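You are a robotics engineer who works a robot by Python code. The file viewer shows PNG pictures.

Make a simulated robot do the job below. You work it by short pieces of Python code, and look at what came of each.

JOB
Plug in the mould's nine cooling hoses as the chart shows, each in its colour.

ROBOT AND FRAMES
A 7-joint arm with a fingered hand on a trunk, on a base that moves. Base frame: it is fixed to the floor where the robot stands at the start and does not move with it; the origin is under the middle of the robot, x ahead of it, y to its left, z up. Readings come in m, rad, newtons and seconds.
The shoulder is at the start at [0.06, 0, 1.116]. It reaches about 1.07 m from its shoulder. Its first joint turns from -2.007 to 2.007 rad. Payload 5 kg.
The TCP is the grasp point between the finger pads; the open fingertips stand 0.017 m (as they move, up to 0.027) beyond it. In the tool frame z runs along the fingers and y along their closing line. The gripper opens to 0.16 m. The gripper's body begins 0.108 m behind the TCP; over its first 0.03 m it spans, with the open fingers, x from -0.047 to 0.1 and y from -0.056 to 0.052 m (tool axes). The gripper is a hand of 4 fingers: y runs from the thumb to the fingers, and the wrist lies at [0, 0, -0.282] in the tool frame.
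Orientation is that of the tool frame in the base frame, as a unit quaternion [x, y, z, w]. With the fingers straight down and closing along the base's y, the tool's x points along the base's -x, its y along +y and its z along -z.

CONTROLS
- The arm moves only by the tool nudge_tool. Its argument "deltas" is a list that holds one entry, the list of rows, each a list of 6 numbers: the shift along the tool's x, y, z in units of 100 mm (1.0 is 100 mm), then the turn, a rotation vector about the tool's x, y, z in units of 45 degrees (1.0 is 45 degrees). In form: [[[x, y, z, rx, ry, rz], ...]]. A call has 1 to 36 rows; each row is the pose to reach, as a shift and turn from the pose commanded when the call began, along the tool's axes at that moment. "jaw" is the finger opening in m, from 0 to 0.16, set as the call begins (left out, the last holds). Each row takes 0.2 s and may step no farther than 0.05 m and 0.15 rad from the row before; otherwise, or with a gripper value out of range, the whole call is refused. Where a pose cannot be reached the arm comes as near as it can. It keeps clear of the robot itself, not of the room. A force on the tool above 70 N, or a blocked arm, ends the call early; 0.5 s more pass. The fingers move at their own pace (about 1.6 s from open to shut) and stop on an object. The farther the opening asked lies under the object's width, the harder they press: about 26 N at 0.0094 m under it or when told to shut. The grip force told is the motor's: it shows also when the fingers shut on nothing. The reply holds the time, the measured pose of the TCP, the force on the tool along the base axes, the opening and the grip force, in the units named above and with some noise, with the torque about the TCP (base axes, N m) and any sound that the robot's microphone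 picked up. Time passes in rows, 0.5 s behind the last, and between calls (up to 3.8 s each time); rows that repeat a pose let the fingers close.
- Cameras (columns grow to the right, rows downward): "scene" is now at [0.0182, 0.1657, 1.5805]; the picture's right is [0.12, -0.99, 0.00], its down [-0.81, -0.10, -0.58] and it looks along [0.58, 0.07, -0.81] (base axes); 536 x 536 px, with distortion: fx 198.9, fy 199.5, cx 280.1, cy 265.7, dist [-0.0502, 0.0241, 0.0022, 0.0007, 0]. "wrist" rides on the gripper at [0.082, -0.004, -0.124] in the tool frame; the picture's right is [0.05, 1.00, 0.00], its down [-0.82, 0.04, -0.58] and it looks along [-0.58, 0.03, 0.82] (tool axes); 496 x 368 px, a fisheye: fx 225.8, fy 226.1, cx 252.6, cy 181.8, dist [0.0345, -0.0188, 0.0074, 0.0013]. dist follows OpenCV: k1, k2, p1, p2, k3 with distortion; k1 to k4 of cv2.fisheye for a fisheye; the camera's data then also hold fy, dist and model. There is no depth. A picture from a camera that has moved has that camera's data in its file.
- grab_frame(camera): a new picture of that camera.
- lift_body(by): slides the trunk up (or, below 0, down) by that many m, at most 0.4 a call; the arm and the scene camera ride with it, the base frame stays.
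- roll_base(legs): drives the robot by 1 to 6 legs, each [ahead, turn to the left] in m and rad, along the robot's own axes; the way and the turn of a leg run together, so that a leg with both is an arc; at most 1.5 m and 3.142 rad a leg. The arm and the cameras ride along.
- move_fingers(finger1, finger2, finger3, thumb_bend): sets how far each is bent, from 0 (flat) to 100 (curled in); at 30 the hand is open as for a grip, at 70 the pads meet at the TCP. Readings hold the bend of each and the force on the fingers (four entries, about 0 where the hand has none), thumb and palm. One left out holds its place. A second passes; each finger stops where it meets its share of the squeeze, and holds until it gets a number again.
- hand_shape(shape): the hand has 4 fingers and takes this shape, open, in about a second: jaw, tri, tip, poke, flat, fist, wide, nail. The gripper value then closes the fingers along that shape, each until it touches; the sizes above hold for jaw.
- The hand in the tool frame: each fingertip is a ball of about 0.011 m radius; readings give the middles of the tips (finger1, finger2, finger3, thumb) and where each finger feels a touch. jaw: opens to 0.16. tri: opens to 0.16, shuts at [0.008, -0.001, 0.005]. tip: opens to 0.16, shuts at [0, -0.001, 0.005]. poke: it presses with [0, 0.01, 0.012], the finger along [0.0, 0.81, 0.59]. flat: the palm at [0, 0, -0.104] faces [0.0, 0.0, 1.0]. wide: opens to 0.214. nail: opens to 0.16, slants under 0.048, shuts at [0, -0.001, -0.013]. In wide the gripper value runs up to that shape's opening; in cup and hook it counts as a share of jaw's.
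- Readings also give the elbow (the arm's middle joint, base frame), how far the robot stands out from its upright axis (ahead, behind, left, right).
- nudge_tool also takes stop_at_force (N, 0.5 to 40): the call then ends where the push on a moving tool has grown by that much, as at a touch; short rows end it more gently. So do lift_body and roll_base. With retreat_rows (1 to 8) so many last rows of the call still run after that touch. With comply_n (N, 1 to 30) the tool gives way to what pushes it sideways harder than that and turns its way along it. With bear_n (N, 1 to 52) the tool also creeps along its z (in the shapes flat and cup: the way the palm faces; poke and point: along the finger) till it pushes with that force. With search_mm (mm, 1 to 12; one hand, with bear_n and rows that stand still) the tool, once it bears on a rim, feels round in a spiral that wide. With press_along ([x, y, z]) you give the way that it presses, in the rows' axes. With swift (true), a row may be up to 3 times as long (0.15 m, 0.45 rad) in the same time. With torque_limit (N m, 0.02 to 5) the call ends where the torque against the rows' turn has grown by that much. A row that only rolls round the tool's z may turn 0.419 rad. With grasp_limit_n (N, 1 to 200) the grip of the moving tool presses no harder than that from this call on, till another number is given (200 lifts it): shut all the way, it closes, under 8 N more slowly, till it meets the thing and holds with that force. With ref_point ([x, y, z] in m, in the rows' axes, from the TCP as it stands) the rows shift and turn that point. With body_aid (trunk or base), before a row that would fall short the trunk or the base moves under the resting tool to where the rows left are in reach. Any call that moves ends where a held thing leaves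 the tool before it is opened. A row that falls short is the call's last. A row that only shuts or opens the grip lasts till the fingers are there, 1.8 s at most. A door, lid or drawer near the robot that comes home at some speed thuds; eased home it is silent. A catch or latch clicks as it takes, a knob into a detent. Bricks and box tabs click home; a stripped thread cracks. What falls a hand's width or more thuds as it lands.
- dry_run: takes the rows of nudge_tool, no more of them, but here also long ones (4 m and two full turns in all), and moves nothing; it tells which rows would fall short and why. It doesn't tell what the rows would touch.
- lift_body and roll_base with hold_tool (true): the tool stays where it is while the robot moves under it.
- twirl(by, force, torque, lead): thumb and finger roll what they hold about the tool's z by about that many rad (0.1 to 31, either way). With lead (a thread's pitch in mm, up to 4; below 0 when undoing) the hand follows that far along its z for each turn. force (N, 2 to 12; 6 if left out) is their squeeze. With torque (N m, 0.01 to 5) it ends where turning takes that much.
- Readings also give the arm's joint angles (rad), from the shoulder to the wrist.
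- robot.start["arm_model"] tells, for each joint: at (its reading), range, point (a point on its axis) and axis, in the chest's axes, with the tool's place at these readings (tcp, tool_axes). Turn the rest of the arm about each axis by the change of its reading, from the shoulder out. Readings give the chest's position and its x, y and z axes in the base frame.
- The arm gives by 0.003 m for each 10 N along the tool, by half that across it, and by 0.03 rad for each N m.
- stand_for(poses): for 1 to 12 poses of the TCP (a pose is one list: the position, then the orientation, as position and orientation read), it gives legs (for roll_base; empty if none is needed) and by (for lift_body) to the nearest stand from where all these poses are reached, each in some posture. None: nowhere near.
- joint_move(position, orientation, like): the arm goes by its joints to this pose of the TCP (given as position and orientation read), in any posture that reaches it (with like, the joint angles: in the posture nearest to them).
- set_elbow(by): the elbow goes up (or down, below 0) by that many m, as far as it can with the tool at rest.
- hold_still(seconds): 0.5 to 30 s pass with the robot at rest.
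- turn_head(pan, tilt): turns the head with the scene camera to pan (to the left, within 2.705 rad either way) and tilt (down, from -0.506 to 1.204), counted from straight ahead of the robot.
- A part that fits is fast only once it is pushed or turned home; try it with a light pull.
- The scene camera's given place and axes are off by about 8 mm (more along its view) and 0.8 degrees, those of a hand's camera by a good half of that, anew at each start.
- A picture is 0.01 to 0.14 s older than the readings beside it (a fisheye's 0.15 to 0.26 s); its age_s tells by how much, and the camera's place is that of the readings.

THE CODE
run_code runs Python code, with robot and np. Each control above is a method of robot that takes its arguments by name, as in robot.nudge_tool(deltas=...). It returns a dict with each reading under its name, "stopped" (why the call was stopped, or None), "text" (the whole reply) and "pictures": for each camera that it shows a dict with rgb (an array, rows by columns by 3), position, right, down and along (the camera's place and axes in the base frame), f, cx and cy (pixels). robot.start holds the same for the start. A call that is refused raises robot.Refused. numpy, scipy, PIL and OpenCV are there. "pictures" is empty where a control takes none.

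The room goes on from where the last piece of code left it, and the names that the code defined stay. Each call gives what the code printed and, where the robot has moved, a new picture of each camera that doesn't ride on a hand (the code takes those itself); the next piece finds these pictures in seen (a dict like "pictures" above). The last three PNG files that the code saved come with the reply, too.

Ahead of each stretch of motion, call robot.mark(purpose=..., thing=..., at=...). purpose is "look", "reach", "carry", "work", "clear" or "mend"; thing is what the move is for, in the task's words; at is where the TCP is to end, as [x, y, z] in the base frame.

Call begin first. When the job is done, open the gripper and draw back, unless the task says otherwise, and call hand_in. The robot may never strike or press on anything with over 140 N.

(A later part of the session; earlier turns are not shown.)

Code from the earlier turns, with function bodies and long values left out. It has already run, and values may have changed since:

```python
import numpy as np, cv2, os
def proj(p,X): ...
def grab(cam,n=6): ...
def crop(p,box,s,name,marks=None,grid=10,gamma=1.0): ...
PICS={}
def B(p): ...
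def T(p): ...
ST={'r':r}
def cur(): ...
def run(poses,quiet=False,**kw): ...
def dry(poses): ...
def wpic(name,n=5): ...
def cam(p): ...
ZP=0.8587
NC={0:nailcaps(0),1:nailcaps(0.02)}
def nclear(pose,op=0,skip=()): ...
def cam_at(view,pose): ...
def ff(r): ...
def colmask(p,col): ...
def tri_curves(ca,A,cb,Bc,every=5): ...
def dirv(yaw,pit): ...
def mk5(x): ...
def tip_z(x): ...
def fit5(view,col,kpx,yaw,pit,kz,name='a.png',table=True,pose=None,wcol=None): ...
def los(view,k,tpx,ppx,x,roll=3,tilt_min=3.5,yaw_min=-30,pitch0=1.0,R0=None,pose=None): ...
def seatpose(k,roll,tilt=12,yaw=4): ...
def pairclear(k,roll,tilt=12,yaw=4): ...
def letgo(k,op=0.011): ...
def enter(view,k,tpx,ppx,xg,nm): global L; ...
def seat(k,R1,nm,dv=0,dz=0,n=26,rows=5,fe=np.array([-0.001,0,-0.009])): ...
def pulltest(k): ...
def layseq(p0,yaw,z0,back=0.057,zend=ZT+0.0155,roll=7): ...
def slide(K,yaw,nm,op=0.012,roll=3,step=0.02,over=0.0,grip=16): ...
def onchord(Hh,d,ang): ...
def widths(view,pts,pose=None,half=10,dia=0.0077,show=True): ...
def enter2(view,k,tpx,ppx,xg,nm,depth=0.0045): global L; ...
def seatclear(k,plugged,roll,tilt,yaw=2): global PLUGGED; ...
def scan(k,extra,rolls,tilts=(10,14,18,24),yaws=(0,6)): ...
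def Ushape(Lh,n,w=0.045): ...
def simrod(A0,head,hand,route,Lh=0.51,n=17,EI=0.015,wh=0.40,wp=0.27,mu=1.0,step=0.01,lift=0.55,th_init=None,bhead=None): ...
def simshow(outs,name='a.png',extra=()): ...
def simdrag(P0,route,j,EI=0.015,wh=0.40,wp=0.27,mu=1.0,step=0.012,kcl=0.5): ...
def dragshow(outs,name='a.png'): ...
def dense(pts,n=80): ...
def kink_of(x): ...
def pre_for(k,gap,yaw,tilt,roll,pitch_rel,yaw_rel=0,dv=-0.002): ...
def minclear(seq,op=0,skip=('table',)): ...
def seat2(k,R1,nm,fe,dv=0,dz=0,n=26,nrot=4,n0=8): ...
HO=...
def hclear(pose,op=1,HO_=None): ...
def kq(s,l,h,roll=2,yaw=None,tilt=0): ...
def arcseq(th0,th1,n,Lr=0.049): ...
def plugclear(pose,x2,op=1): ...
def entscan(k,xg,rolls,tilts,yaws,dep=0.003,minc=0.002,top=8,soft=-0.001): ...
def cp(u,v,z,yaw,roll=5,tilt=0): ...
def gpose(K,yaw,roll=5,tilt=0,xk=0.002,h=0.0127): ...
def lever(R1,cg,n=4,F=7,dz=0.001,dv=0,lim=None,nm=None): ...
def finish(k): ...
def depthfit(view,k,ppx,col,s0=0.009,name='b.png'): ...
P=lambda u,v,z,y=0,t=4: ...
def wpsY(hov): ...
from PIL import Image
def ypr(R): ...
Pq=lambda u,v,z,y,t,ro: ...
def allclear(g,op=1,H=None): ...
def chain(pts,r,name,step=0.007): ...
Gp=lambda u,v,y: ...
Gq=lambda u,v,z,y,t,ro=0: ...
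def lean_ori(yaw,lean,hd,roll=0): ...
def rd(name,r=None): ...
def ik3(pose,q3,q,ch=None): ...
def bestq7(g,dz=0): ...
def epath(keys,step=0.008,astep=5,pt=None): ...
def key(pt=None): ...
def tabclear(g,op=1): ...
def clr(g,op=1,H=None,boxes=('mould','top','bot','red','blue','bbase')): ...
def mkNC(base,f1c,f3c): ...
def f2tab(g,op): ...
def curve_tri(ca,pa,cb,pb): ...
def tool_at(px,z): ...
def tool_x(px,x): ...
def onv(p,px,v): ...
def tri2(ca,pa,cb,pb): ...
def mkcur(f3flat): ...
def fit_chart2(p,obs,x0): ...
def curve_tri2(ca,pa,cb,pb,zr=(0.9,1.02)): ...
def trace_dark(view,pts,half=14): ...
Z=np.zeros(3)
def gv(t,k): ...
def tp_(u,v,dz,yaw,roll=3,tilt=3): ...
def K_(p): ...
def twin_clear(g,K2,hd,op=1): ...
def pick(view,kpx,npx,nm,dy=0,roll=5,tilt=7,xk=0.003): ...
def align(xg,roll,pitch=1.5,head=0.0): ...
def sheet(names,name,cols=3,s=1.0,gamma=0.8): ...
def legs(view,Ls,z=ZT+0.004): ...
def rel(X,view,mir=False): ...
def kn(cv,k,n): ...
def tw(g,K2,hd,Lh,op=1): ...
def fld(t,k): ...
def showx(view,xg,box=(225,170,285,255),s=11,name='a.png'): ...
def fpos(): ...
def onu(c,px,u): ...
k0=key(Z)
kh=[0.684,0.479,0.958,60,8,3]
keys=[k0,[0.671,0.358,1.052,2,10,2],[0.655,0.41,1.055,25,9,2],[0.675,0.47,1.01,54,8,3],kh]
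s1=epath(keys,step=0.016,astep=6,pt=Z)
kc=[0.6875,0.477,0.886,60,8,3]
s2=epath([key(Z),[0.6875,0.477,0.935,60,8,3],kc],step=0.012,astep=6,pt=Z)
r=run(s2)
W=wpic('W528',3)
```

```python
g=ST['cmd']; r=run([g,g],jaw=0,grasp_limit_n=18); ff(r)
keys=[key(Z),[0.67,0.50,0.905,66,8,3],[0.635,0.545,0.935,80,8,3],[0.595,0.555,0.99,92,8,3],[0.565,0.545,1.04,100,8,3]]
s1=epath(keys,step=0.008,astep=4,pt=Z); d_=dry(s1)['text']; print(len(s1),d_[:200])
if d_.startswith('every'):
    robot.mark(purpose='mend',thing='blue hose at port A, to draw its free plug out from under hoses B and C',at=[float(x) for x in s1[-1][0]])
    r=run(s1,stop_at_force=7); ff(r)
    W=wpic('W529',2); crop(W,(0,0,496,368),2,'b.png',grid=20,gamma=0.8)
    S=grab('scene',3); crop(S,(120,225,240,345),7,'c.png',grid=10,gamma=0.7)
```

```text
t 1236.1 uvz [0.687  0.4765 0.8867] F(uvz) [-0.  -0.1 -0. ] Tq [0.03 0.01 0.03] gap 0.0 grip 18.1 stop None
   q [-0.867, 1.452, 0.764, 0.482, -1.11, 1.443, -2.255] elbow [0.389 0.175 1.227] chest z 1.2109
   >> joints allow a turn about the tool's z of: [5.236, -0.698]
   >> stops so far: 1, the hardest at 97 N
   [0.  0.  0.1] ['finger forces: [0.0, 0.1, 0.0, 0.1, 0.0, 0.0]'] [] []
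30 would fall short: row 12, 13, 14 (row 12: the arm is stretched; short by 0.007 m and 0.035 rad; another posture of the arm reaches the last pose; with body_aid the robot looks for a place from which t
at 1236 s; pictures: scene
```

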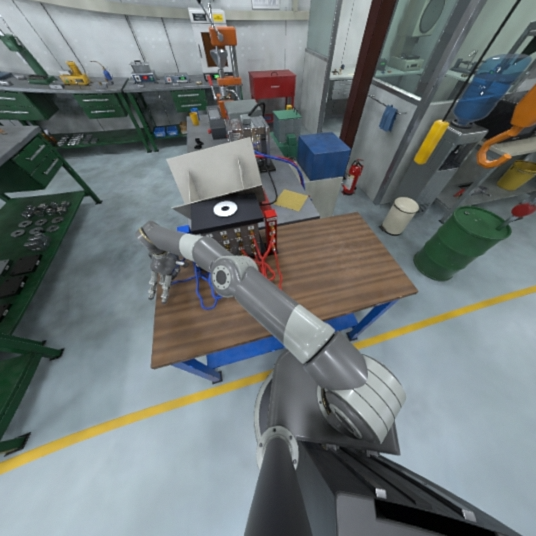

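```python
keys=[key(Z),[0.665,0.498,0.905,66,10,2],[0.622,0.538,0.935,78,13,0],[0.585,0.55,0.99,90,13,0],[0.555,0.54,1.04,98,12,0]]
s1=epath(keys,step=0.008,astep=4,pt=Z); d_=dry(s1)['text']; print(len(s1),d_[:200]); print(min(clr(g,0)[0][0][1][0] for g in s1),min(clr(g,0)[2] for g in s1))
if d_.startswith('every'):
    robot.mark(purpose='mend',thing='blue hose at port A, to draw its free plug out from under hoses B and C',at=[float(x) for x in s1[-1][0]])
    r=run(s1,stop_at_force=7); ff(r)
    W=wpic('W529',2); crop(W,(0,0,496,368),2,'b.png',grid=20,gamma=0.8)
    S=grab('scene',3); crop(S,(120,225,240,345),7,'c.png',grid=10,gamma=0.7)
```

```text
31 every row is in reach
fingertips at the last pose, as now bent (base frame): [[0.214, 0.626, 1.044], [0.296, 0.709, 1.053], [0.185, 0.678, 1.054], [0.312, 0.718, 1.055]]
0.0267 0.029
   (ended 0.0238 m, 0.052 rad off the last row)
t 1245.3 uvz [0.5686 0.5423 1.0206] F(uvz) [ 1.5 -1.9 -0.2] Tq [ 0.04  0.05 -0.01] gap 0.0 grip 17.5 stop stopped in row 29: the force on the tool changed by as much as was asked; the commanded pose now lies on the row's line, as far along as the tool got
   q [-0.782, 1.152, 0.955, 0.951, -1.138, 1.407, -2.543] elbow [0.379 0.142 1.35 ] chest z 1.2088
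   >> joints allow a turn about the tool's z of: [6.283, -0.349]
   >> stops so far: 1, the hardest at 97 N
   >> stopped in row 29: the force on the tool changed by as much as was asked; the commanded pose now lies on the row's line, as far along as the tool got
   [ 1.4642 -1.9251 -0.2   ] ['finger forces: [0.0, 0.0, 0.1, 0.0, 0.1, 0.0]'] [] []
at 1246 s; pictures: scene, b.png, c.png
```

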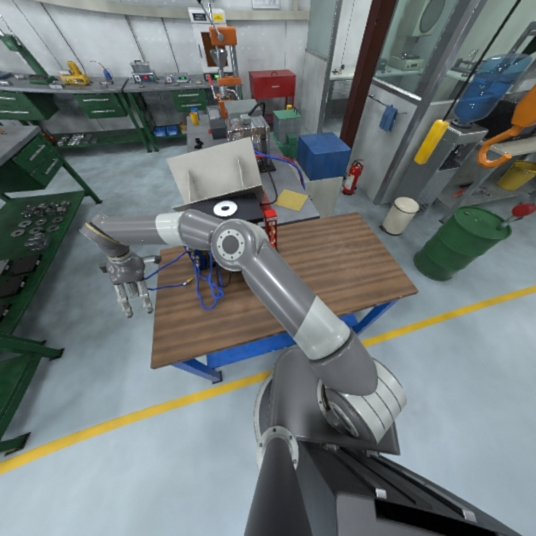

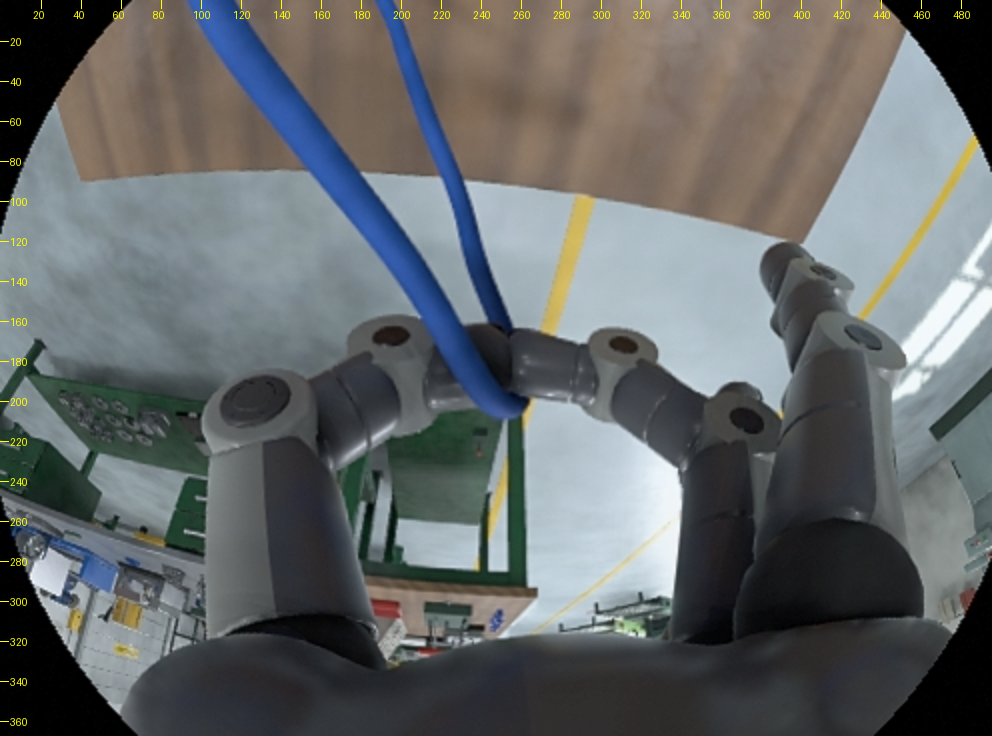

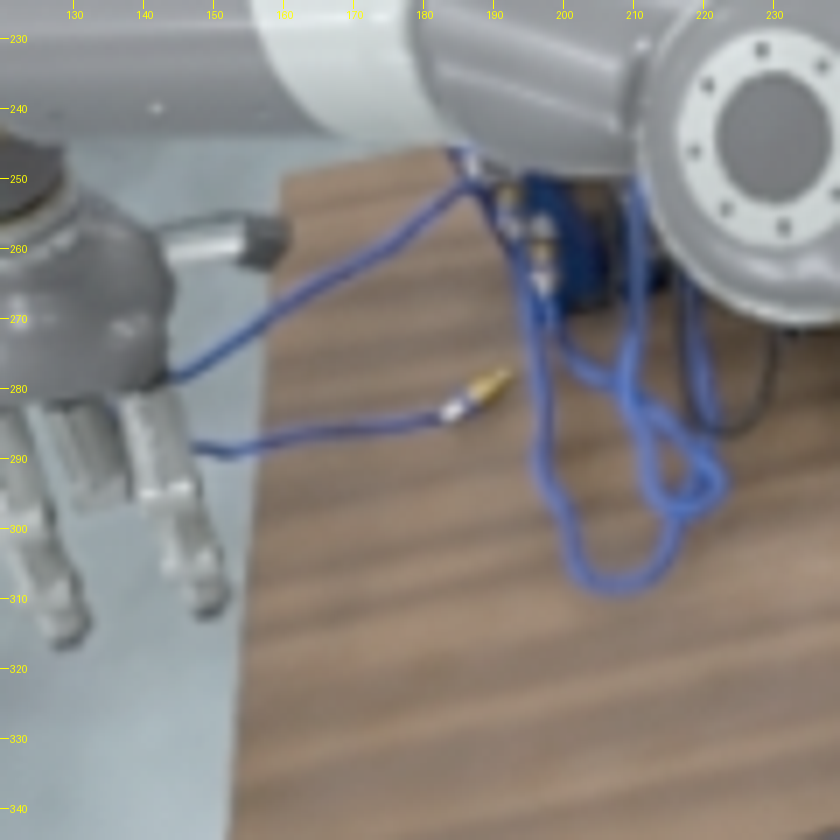

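```python
At=np.array([0.697,0.359,1.035])
cs=cam(S); print(kn(cs,(183,283.7),(192,277.5)))
ST['cmd']=cur(); k0=key(Z); print(np.round(k0,3),np.linalg.norm(np.array(k0[:3])-At))
def sph(az,z,R=0.216):
    h=np.sqrt(R*R-(z+0.005-At[2])**2); return [At[0]+h*np.cos(np.radians(az)),At[1]+h*np.sin(np.radians(az)),z]
keys=[k0,[*sph(128,1.05),98,11,0],[*sph(132,1.09),102,9,0],[*sph(135,1.125,0.214),104,7,0]]
print(np.round(keys,3))
s1=epath(keys,step=0.008,astep=4,pt=Z); d_=dry(s1)['text']; print(len(s1),d_[:200])
if d_.startswith('every'):
    robot.mark(purpose='mend',thing='free plug of the last blue hose, laid where it can be gripped',at=[float(x) for x in s1[-1][0]])
    r=run(s1,stop_at_force=6); ff(r)
    W=wpic('W530',2); crop(W,(0,0,496,368),2,'b.png',grid=20,gamma=0.8)
    S=grab('scene',3); crop(S,(120,225,240,345),7,'c.png',grid=10,gamma=0.7)
```

```text
(array([0.6599, 0.4461]), np.float64(-61.20327663590387), np.float64(0.04871510301132942))
[ 0.569  0.542  1.021 95.1   12.8    0.2  ] 0.22428671060292663
[[  0.569   0.542   1.021  95.1    12.8     0.2  ]
 [  0.565   0.528   1.05   98.     11.      0.   ]
 [  0.558   0.513   1.09  102.      9.      0.   ]
 [  0.561   0.495   1.125 104.      7.      0.   ]]
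16 every row is in reach
fingertips at the last pose, as now bent (base frame): [[0.265, 0.596, 1.116], [0.318, 0.672, 1.138], [0.228, 0.643, 1.124], [0.332, 0.683, 1.14]]
t 1250.7 uvz [0.5624 0.4963 1.122 ] F(uvz) [ 3.6 -3.3 -2. ] Tq [0.07 0.1  0.03] gap 0.0 grip 18.0 stop None
   q [-0.785, 0.986, 0.909, 0.92, -1.154, 1.691, -2.85] elbow [0.354 0.131 1.404] chest z 1.2088
   >> joints allow a turn about the tool's z of: [6.109, -0.175]
   >> stops so far: 1, the hardest at 97 N
   [ 3.6092 -3.2702 -2.    ] ['finger forces: [0.0, 0.0, 0.1, 0.0, 0.0, 0.0]'] [] []
at 1253 s; pictures: scene, b.png, c.png
```

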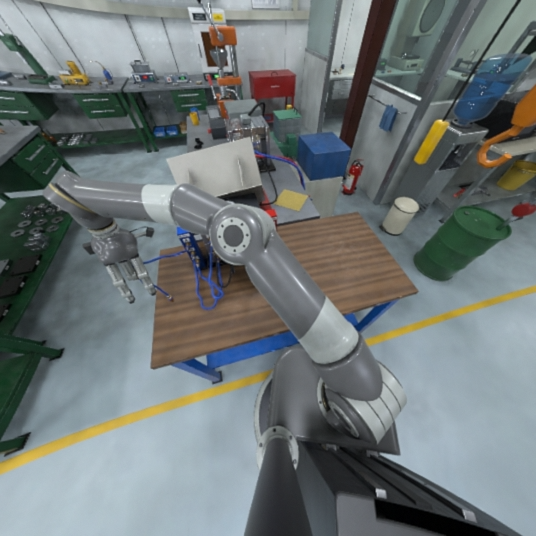

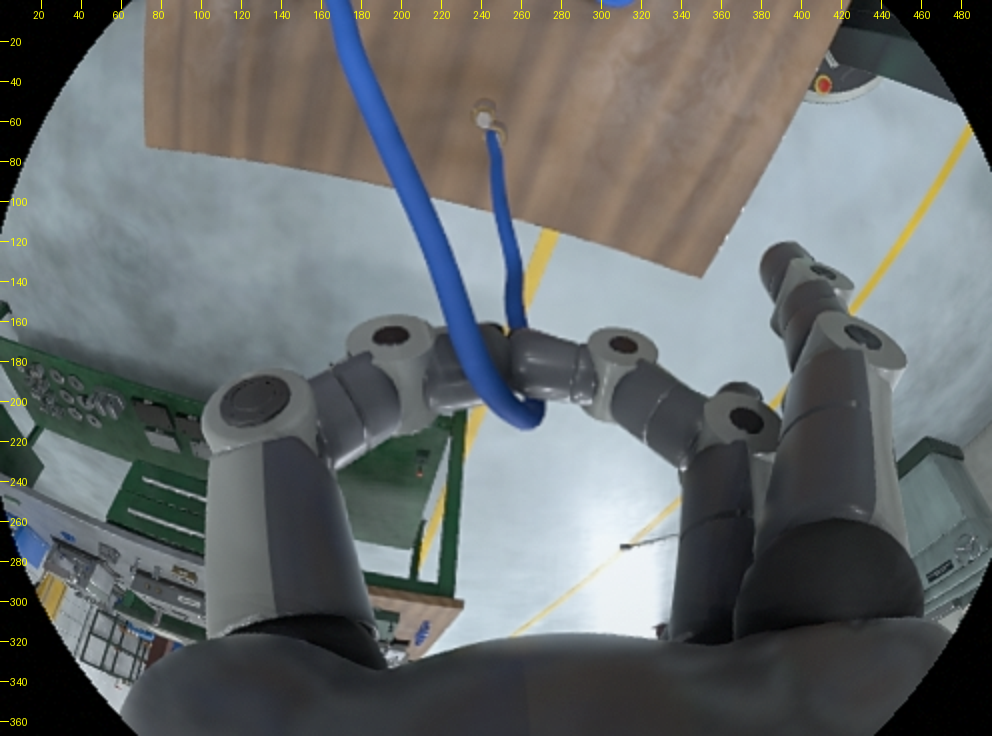

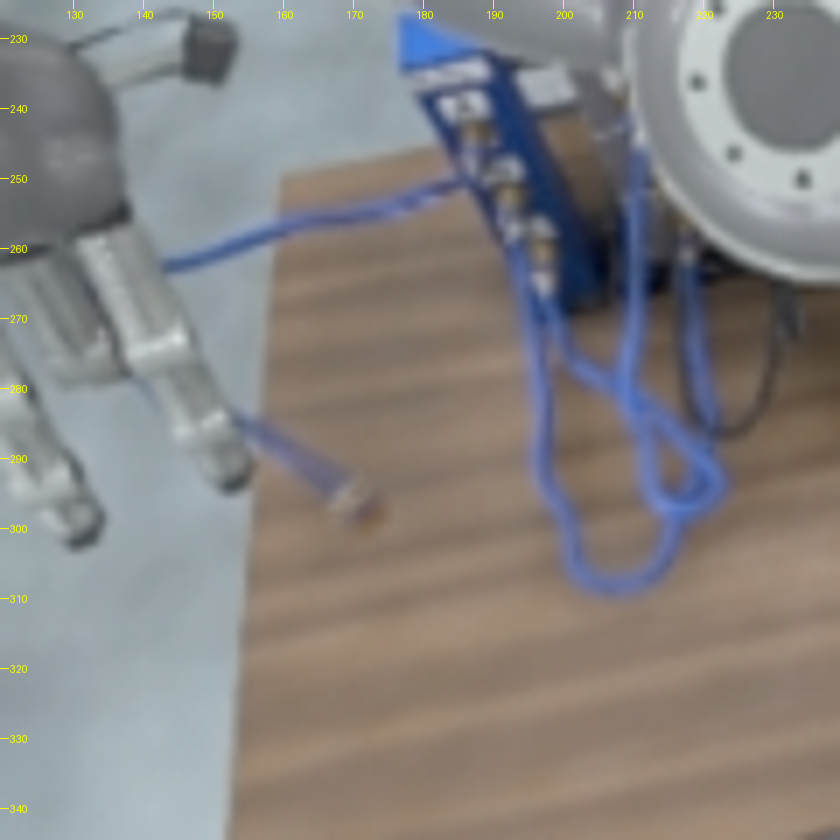

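```python
ims=[]; FR=[]
for i in range(4):
    w=wpic('tmpw',1); s=grab('scene',1); FR.append((w,s))
    ims.append((crop(w,(220,35,270,85),6,None,grid=10,gamma=0.7),crop(s,(155,280,185,310),10,None,grid=5,gamma=0.7)))
out=Image.new('RGB',(1200,600))
for i,(a,b) in enumerate(ims): out.paste(a,(300*i,0)); out.paste(b,(300*i,300))
out.save('a.png')
cv=cam_at('W530',PICS['W530']['tool'])
print(tri2(cv,(243,60),cam(S),(169,295.5)))
```

```text
(array([0.5823, 0.4807, 0.9091]), np.float64(0.0116))
at 1256 s; pictures: a.png
```

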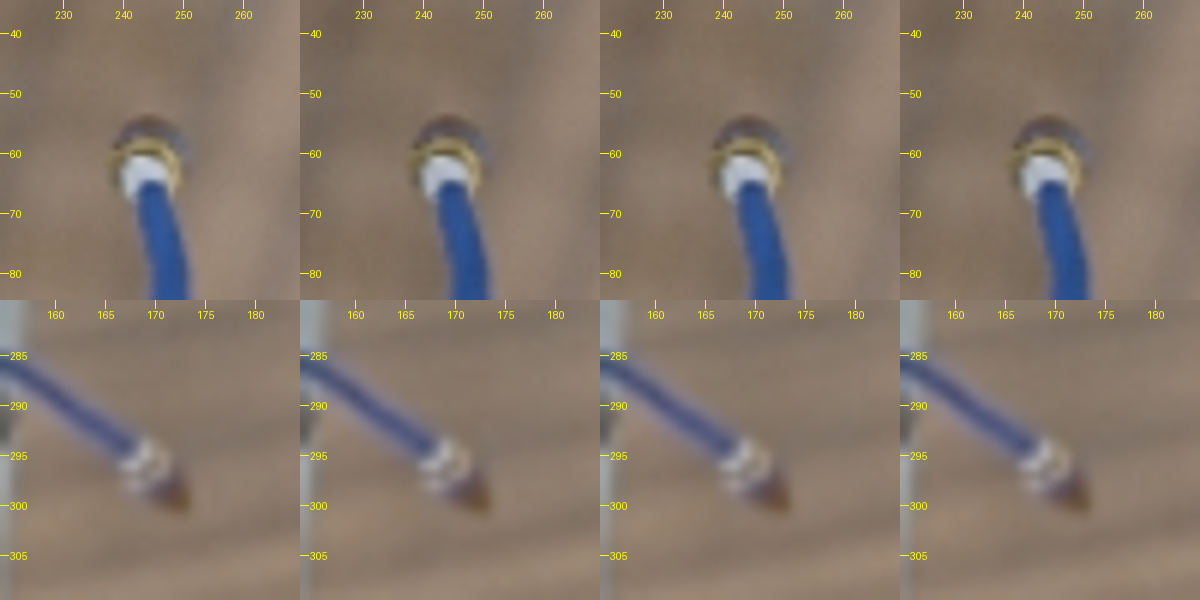

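```python
cv=cam_at('tmpw',PICS['tmpw']['tool']); print(tri2(cv,(243.7,64.3),cam(FR[-1][1]),(168.3,295)))
k0=key(Z)
keys=[k0,[0.575,0.505,1.108,100,9,0],[0.62,0.525,1.088,88,14,0],[0.68,0.54,1.05,70,22,0],[0.745,0.545,1.0,55,32,0],[0.79,0.515,0.945,45,38,0]]
for k in keys: print(np.round(k,3),np.linalg.norm(np.array(k[:3])-At).round(3),np.linalg.norm(np.array(k[:3])-[0.60,0.495,0.86]).round(3))
s1=epath(keys,step=0.011,astep=4,pt=Z); d_=dry(s1)['text']; print(len(s1),d_[:300])
for g in s1[2::3]: print(T(g[0]).round(3),clr(g,0),list(nclear(g,0).items())[0])
```

```text
(array([0.5806, 0.4829, 0.9159]), np.float64(0.0071))
[  0.561   0.495   1.125 104.      7.      0.   ] 0.212 0.268
[  0.575   0.505   1.108 100.      9.      0.   ] 0.204 0.249
[ 0.62   0.525  1.088 88.    14.     0.   ] 0.191 0.231
[ 0.68  0.54  1.05 70.   22.    0.  ] 0.182 0.211
[ 0.745  0.545  1.    55.    32.     0.   ] 0.195 0.208
[ 0.79   0.515  0.945 45.    38.     0.   ] 0.203 0.209
30 every row is in reach
fingertips at the last pose, as now bent (base frame): [[0.429, 0.8, 0.922], [0.516, 0.78, 0.955], [0.446, 0.844, 0.96], [0.532, 0.772, 0.957]]
[0.576 0.505 1.108] ([('blue', (0.1539, 'th2')), ('top', (0.1602, 'cam0'))], {}, 0.2443) ('blue', (0.1539, 'th2'))
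[0.603 0.517 1.096] ([('blue', (0.1335, 'cam0')), ('top', (0.1417, 'cam0'))], {}, 0.2299) ('blue', (0.1335, 'cam0'))
[0.63  0.527 1.082] ([('blue', (0.1115, 'cam0')), ('top', (0.1246, 'cam0'))], {}, 0.2142) ('blue', (0.1115, 'cam0'))
[0.657 0.534 1.065] ([('blue', (0.0901, 'cam0')), ('top', (0.1089, 'cam0'))], {}, 0.1954) ('blue', (0.0901, 'cam0'))
[0.684 0.54  1.047] ([('blue', (0.0719, 'cam0')), ('plugA', (0.0965, 'cam0'))], {}, 0.1758) ('blue', (0.0719, 'cam0'))
[0.71  0.542 1.027] ([('blue', (0.056, 'cam0')), ('plugA', (0.0717, 'cam0'))], {}, 0.1542) ('blue', (0.056, 'cam0'))
[0.735 0.544 1.007] ([('blue', (0.0481, 'cam0')), ('plugA', (0.0527, 'cam0'))], {}, 0.1326) ('blue', (0.0481, 'cam0'))
[0.757 0.537 0.986] ([('plugA', (0.0347, 'cam0')), ('blue', (0.0378, 'cam0'))], {}, 0.1094) ('hoseA', (0.0331, 'cam0'))
[0.776 0.525 0.962] ([('plugA', (0.0194, 'cam0')), ('blue', (0.0241, 'wrist0'))], {}, 0.0851) ('plugA', (0.0194, 'cam0'))
[0.79  0.515 0.945] ([('blue', (0.0098, 'wrist0')), ('plugB', (0.0201, 'cam0'))], {}, 0.0668) ('blue', (0.0098, 'wrist0'))
at 1256 s; pictures: scene
```

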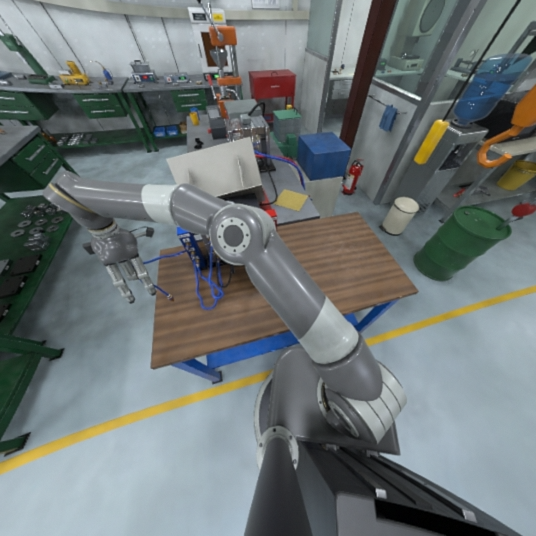

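```python
keys=[k0,[0.565,0.497,1.11,102,8,0],[0.615,0.52,1.094,90,13,0],[0.675,0.538,1.055,72,21,0],[0.705,0.543,1.03,64,26,0]]
s1=epath(keys,step=0.010,astep=4,pt=Z); d_=dry(s1)['text']; print(len(s1),d_[:60])
if d_.startswith('every'):
    robot.mark(purpose='mend',thing='free plug of the last blue hose, laid where it can be gripped',at=[float(x) for x in s1[-1][0]])
    r=run(s1); ff(r)
    W=wpic('W531',2); crop(W,(0,0,496,368),2,'b.png',grid=20,gamma=0.8)
    S=grab('scene',3); PICS['S531']=S; crop(S,(120,215,240,335),7,'c.png',grid=10,gamma=0.7)
```

```text
21 every row is in reach
fingertips at the last pose, as now be
t 1260.5 uvz [0.7036 0.5469 1.0288] F(uvz) [-0.5  1.3  0. ] Tq [-0.04 -0.   -0.01] gap 0.0 grip 17.9 stop None
   q [-0.759, 1.241, 0.939, 0.747, -1.112, 1.161, -2.101] elbow [0.395 0.136 1.314] chest z 1.2106
   >> joints allow a turn about the tool's z of: [5.411, -0.873]
   >> stops so far: 1, the hardest at 97 N
   [-0.5298  1.3112  0.    ] ['finger forces: [0.0, 0.1, 0.1, 0.1, 0.1, 0.0]'] [] []
at 1261 s; pictures: scene, b.png, c.png
```

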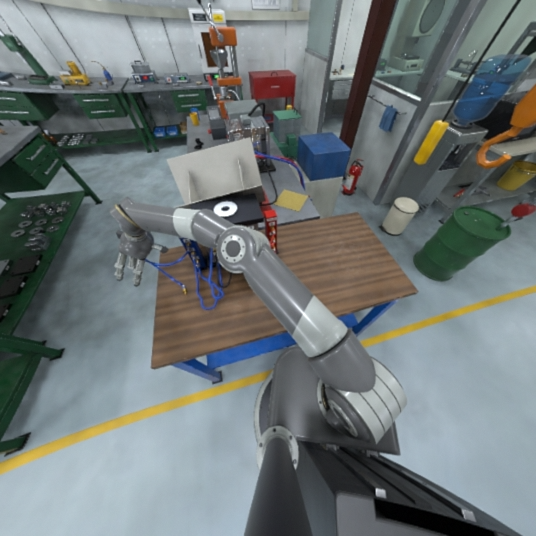

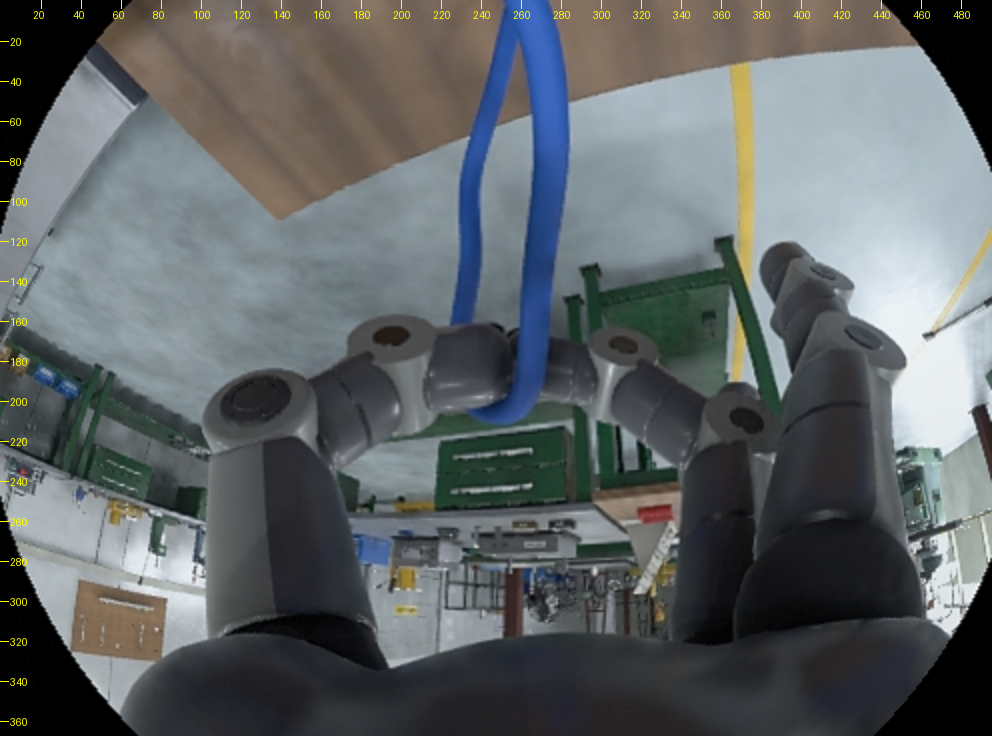

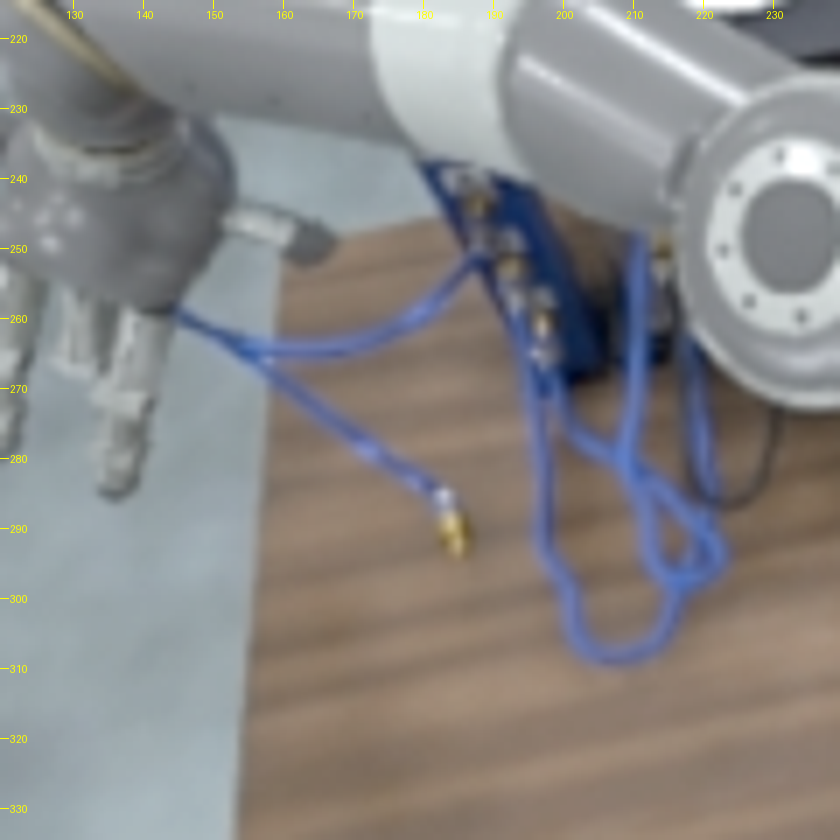

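```python
cs=cam(PICS['S531']); print(kn(cs,(182.5,285),(185,294)))
print(np.round(HO['1'],3))
ca=cam_at('W512',PICS['W512']['tool']); cb=cam_at('W507',PICS['W507']['tool']); cc=cam_at('W502',PICS['W502']['tool'])
pa=[(183,150),(190,120),(197,95),(197,75),(192,55),(194,35),(193,20),(182,11),(165,9),(148,17),(135,40)]
pb=[(128,188),(124,168),(115,150),(110,130),(110,105),(106,87),(96,77),(80,74),(60,79),(48,95),(41,125),(31,160),(30,190)]
print('B'); curve_tri2(ca,pa,cb,pb,zr=(0.85,1.0))
pa=[(79,265),(81,220),(84,170),(85,120),(83,80),(82,40),(80,18),(73,10),(67,20),(70,42),(85,68),(110,98),(135,120)]
pb=[(211,245),(210.5,262),(209,278),(211,288),(213,295),(216.5,297.5),(221,296),(222,292),(218,287),(209,280),(200,275),(198,268)]
print('1'); curve_tri2(ca,pa,cam(PICS['S526']),pb,zr=(0.85,1.05))
crop(PICS['W512'],(0,0,250,300),3.5,'a.png',grid=20,gamma=0.7); crop(PICS['W502'],(90,90,330,300),4,'b.png',grid=20,gamma=0.7)
```

```text
(array([0.6548, 0.4492]), np.float64(-168.57948862768714), np.float64(0.05314585768902912))
[[0.696 0.265 1.034]
 [0.659 0.273 1.022]
 [0.616 0.285 0.998]
 [0.57  0.297 0.984]
 [0.54  0.298 0.95 ]]
B
(183, 150) [0.6914 0.3445 0.85  ] 48.2 z range [0.85  0.852]
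(190, 120) [0.6428 0.3565 0.85  ] 22.61 z range [0.85  0.852]
(197, 95) [0.5987 0.369  0.8719] 7.76 z range [0.866 0.878]
(197, 75) [0.5729 0.3698 0.8794] 0.14 z range [0.878 0.881]
(192, 55) [0.5537 0.3626 0.87  ] 0.12 z range [0.869 0.871]
(194, 35) [0.5329 0.3633 0.8656] 0.18 z range [0.863 0.867]
(193, 20) [0.5176 0.3598 0.8556] 0.23 z range [0.854 0.961]
(182, 11) [0.5058 0.3652 0.9344] 0.13 z range [0.85  0.936]
(165, 9) [0.5045 0.3415 0.8969] 0.07 z range [0.85  0.898]
(148, 17) [0.5124 0.3143 0.8656] 0.17 z range [0.862 0.868]
(135, 40) [0.5348 0.3036 0.8769] 0.17 z range [0.874 0.881]
1
(79, 265) [0.6941 0.2644 1.035 ] 0.12 z range [1.034 1.037]
(81, 220) [0.6544 0.2769 1.0083] 0.09 z range [1.006 1.01 ]
(84, 170) [0.5796 0.3237 1.025 ] 0.12 z range [0.985 1.027]
(85, 120) [0.5674 0.3078 0.9892] 0.1 z range [0.975 0.994]
(83, 80) [0.553  0.2818 0.9458] 0.09 z range [0.94  0.971]
(82, 40) [0.5184 0.2961 0.9583] 0.11 z range [0.914 0.962]
(80, 18) [0.5023 0.2923 0.9525] 0.01 z range [0.929 0.958]
(73, 10) [0.4951 0.2866 0.9525] 0.04 z range [0.942 0.961]
(67, 20) [0.5015 0.2684 0.9375] 0.06 z range [0.934 0.972]
(70, 42) [0.5213 0.2628 0.93  ] 0.05 z range [0.928 0.973]
(85, 68) [0.5385 0.2987 0.9633] 0.09 z range [0.923 0.966]
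(110, 98) [0.5782 0.2949 0.9283] 0.02 z range [0.922 0.947]
(135, 120) [0.6056 0.3135 0.9208] 0.04 z range [0.912 0.929]
at 1261 s; pictures: a.png, b.png
```

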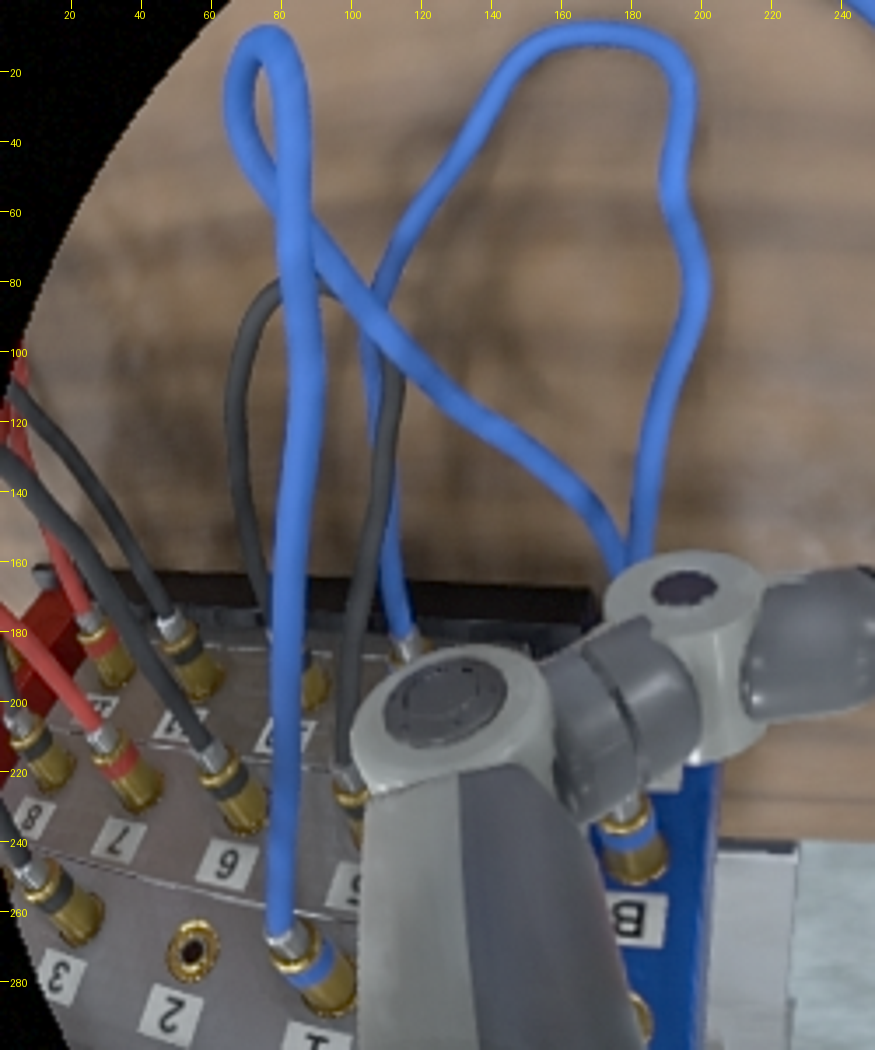

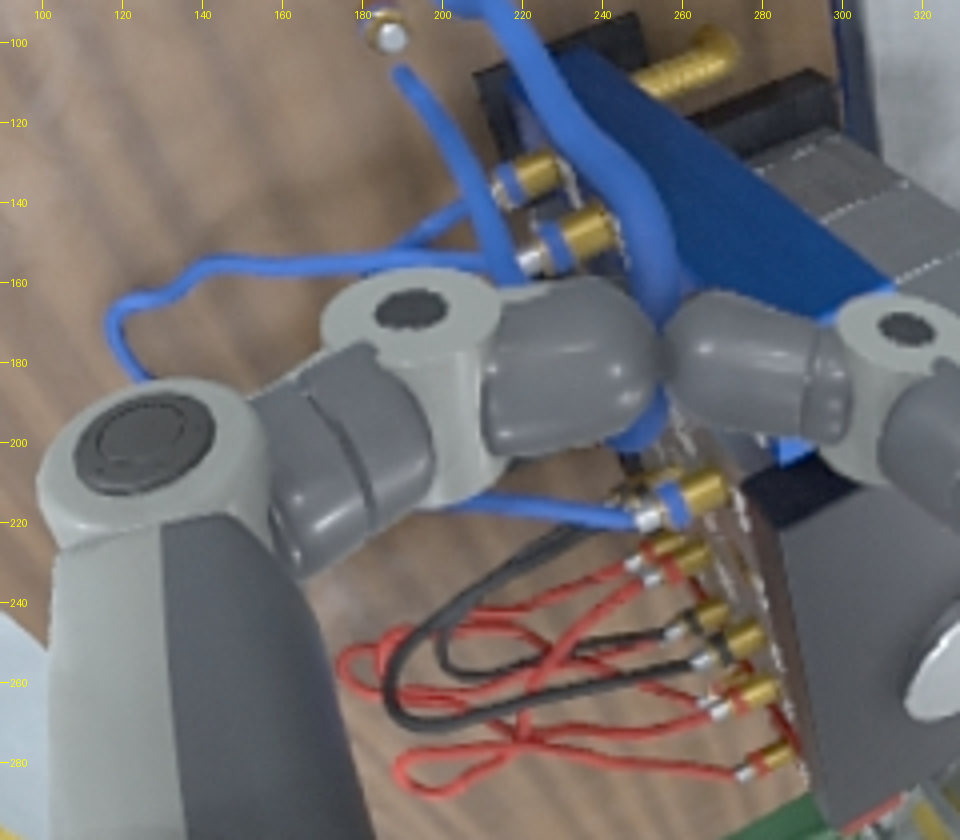

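```python
tail=np.array([0.652,0.449,0.86])
k0=key(Z)
keys=[k0,[0.65,0.56,1.0,80,20,0],[0.608,0.57,0.95,95,15,0],[0.583,0.562,0.908,103,12,1]]
for k in keys: a=np.linalg.norm(np.array(k[:3])-At); b=np.linalg.norm(np.array(k[:3])-tail); print(np.round(k,3),a.round(3),b.round(3),(a+b).round(3))
s1=epath(keys,step=0.008,astep=4,pt=Z); d_=dry(s1)['text']; print(len(s1),d_[:300]); print(min(clr(g,0)[0][0][1][0] for g in s1))
if d_.startswith('every'):
    robot.mark(purpose='mend',thing='free plug of the last blue hose, laid where it can be gripped',at=[float(x) for x in s1[-1][0]])
    r=run(s1,stop_at_force=8); ff(r)
    W=wpic('W532',2); crop(W,(0,0,496,368),2,'b.png',grid=20,gamma=0.8)
    S=grab('scene',3); PICS['S532']=S; crop(S,(120,215,240,335),7,'c.png',grid=10,gamma=0.7)
```

```text
[ 0.705  0.543  1.03  64.    26.     0.   ] 0.184 0.201 0.386
[ 0.65  0.56  1.   80.   20.    0.  ] 0.209 0.179 0.388
[ 0.608  0.57   0.95  95.    15.     0.   ] 0.244 0.157 0.401
[  0.583   0.562   0.908 103.     12.      1.   ] 0.265 0.141 0.406
24 every row is in reach
fingertips at the last pose, as now bent (base frame): [[0.257, 0.667, 0.898], [0.313, 0.741, 0.92], [0.222, 0.714, 0.911], [0.327, 0.75, 0.922]]
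0.0598
   (ended 0.0747 m, 0.244 rad off the last row)
t 1265.8 uvz [0.6262 0.5666 0.9688] F(uvz) [ 0.8 -1.3  0.5] Tq [ 0.06 -0.01 -0.02] gap 0.0 grip 18.1 stop stopped in row 15: the force on the tool changed by as much as was asked; the commanded pose now lies on the row's line, as far along as the tool got
   q [-0.866, 1.325, 0.916, 0.663, -1.11, 1.367, -2.595] elbow [0.382 0.173 1.282] chest z 1.2106
   >> joints allow a turn about the tool's z of: [5.76, -0.349]
   >> stops so far: 1, the hardest at 97 N
   >> stopped in row 15: the force on the tool changed by as much as was asked; the commanded pose now lies on the row's line, as far along as the tool got
   [ 0.7529 -1.2973  0.5   ] ['finger forces: [0.1, 0.1, 0.0, 0.0, 0.0, 0.0]'] [] []
at 1266 s; pictures: scene, b.png, c.png
```

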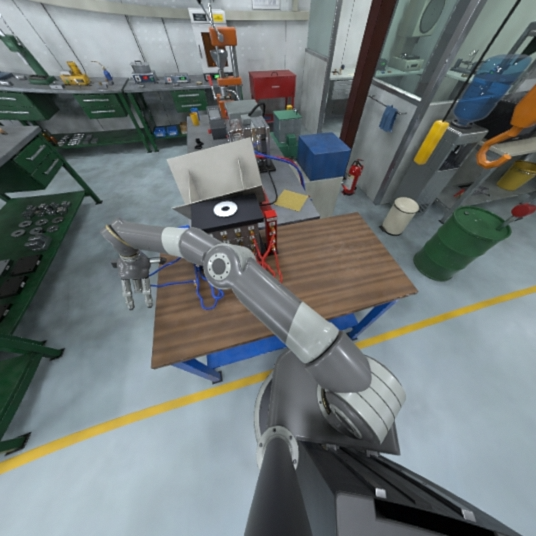

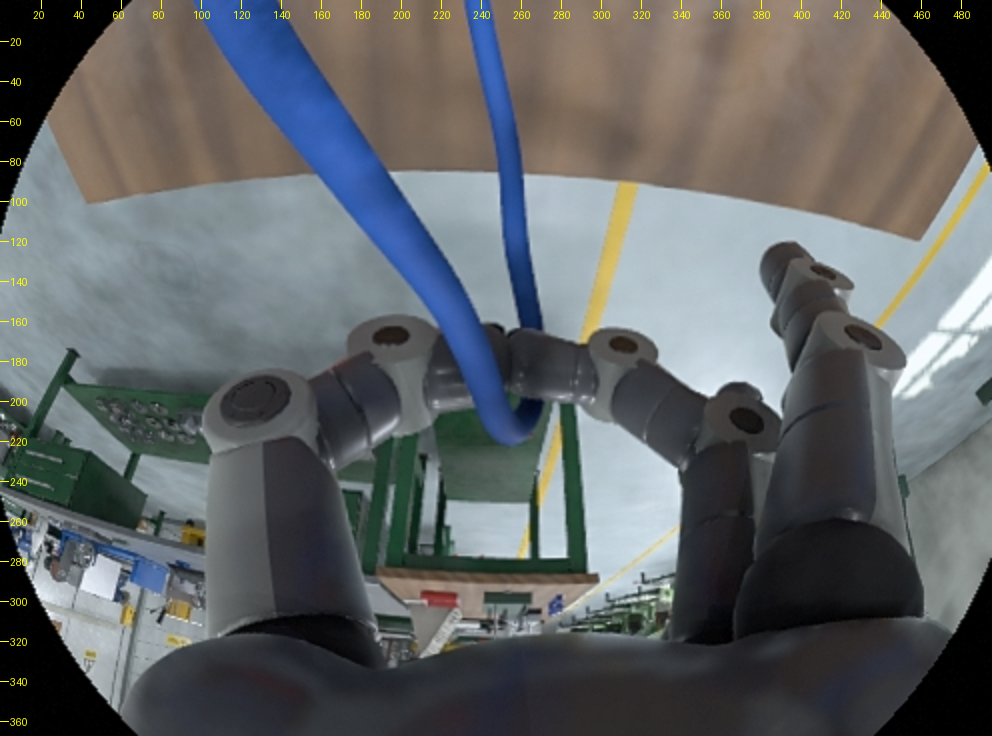

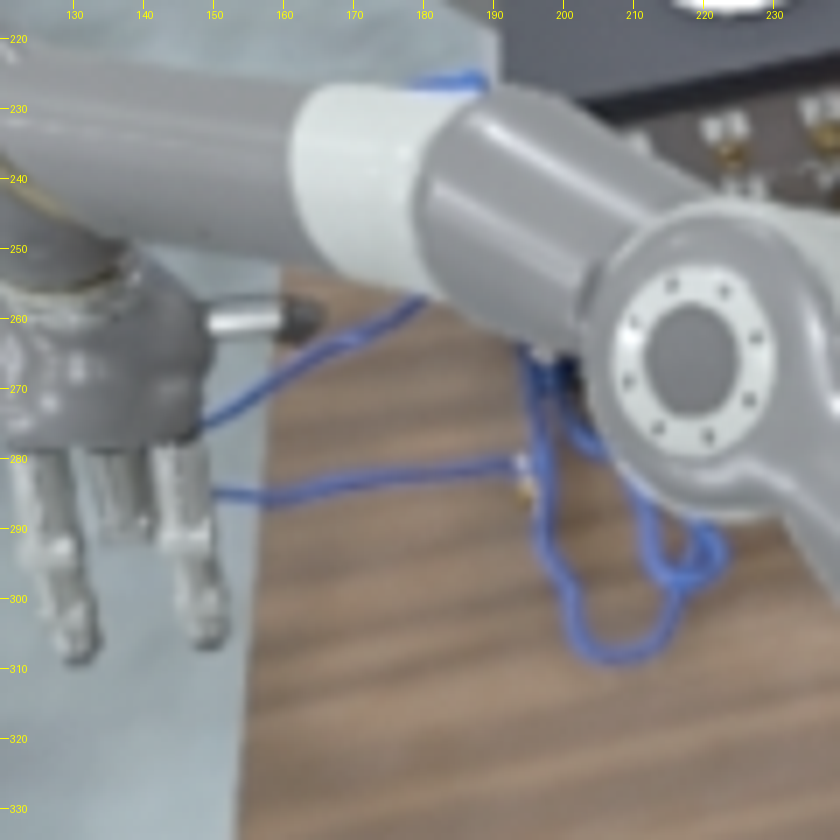

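```python
HO['B']=[[0.697,0.359,0.9745],[0.65,0.363,0.94],[0.60,0.369,0.90],[0.573,0.37,0.88],[0.553,0.363,0.87],[0.52,0.36,0.86],[0.505,0.335,0.857],[0.515,0.31,0.86]]
HO['1']=[[0.694,0.264,1.035],[0.654,0.277,1.008],[0.56,0.295,0.965],[0.497,0.285,0.945],[0.52,0.265,0.93],[0.58,0.295,0.925],[0.66,0.35,0.905],[0.697,0.359,0.914]]
for rho in (0.125,0.15,0.18):
  for az in (115,125,135,145):
    K=At[:2]+rho*np.array([np.cos(np.radians(az)),np.sin(np.radians(az))]); s=''
    for dy in (-12,0,12):
        g=gpose(np.r_[K,ZP],az+dy,roll=5,tilt=7,xk=0.003,h=0.0128); c=clr(g,1,{'B':HO['B'],'1':HO['1']})
        s+=' | %s %.3f B %.3f %s'%(c[0][0][0],c[0][0][1][0],c[1]['B'][0],c[1]['B'][1])
    print(rho,az,K.round(3),s)
```

```text
0.125 115 [0.644 0.472]  | plugB 0.005 B 0.001 cam0 | plugB 0.009 B 0.002 cam0 | plugB 0.009 B -0.005 f10
0.125 125 [0.625 0.461]  | plugB 0.005 B -0.003 cam0 | plugB 0.009 B -0.007 f10 | plugB 0.010 B -0.009 f11
0.125 135 [0.609 0.447]  | plugB 0.006 B -0.007 cam0 | plugB 0.010 B -0.006 cam0 | plugB 0.011 B -0.004 f12
0.125 145 [0.595 0.431]  | plugB 0.007 B -0.010 cam0 | plugB 0.011 B -0.009 cam0 | plugB 0.011 B -0.004 f21
0.15 115 [0.634 0.495]  | plugB 0.030 B 0.024 cam0 | plugB 0.033 B 0.025 cam0 | plugB 0.034 B 0.019 f10
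0.15 125 [0.611 0.482]  | plugB 0.030 B 0.018 cam0 | plugB 0.034 B 0.014 f10 | plugB 0.035 B -0.005 f10
0.15 135 [0.591 0.465]  | plugB 0.031 B 0.012 f10 | plugB 0.035 B -0.003 f10 | plugB 0.035 B -0.002 f11
0.15 145 [0.574 0.445]  | plugB 0.032 B 0.001 f10 | plugB 0.035 B 0.005 f10 | plugB 0.036 B 0.009 f12
0.18 115 [0.621 0.522]  | plugB 0.060 B 0.051 cam0 | blue 0.062 B 0.052 cam0 | plugB 0.064 B 0.048 f10
0.18 125 [0.594 0.506]  | plugB 0.060 B 0.043 cam0 | plugB 0.064 B 0.040 f10 | plugB 0.065 B 0.021 f10
0.18 135 [0.57  0.486]  | plugB 0.061 B 0.035 cam0 | plugB 0.065 B 0.015 f10 | plugB 0.065 B -0.003 f10
0.18 145 [0.55  0.462]  | plugB 0.062 B 0.023 f11 | plugB 0.065 B 0.002 f10 | plugB 0.066 B 0.007 f11
at 1266 s; pictures: none, as the robot has not moved
```

```python
ST['cmd']=cur(); k0=key(Z)
keys=[k0,[*sph(113,1.02,0.215),93,14,0],[*sph(120,1.075,0.21),98,11,0],[*sph(125,1.117,0.208),101,9,0]]
print(np.round(keys,3))
s1=epath(keys,step=0.012,astep=4,pt=Z); d_=dry(s1)['text']; print(len(s1),d_[:200])
if d_.startswith('every'):
    robot.mark(purpose='mend',thing='free plug of the last blue hose, laid where it can be gripped',at=[float(x) for x in s1[-1][0]])
    r=run(s1); ff(r)
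    W=wpic('W533',1); crop(W,(0,0,496,368),2,'b.png',grid=20,gamma=0.8)
    S=grab('scene',1); PICS['S533']=S; crop(S,(120,215,240,335),7,'c.png',grid=10,gamma=0.7)
```

```text
[[  0.626   0.567   0.969  89.9    16.6    -0.1  ]
 [  0.613   0.557   1.02   93.     14.      0.   ]
 [  0.594   0.537   1.075  98.     11.      0.   ]
 [  0.589   0.514   1.117 101.      9.      0.   ]]
16 every row is in reach
fingertips at the last pose, as now bent (base frame): [[0.279, 0.625, 1.108], [0.338, 0.697, 1.13], [0.246, 0.674, 1.118], [0.353, 0.706, 1.132]]
t 1270.1 uvz [0.589  0.5126 1.1163] F(uvz) [ 1.4 -0.3 -0.8] Tq [0.08 0.04 0.02] gap 0.0 grip 17.8 stop None
   q [-0.846, 1.058, 0.852, 0.754, -1.122, 1.707, -2.878] elbow [0.358 0.156 1.378] chest z 1.2106
   >> joints allow a turn about the tool's z of: [6.109, -0.175]
   >> stops so far: 1, the hardest at 97 N
   [ 1.4059 -0.2709 -0.8   ] ['finger forces: [0.0, 0.1, 0.0, 0.0, 0.0, 0.1]'] [] []
at 1271 s; pictures: scene, b.png, c.png
```

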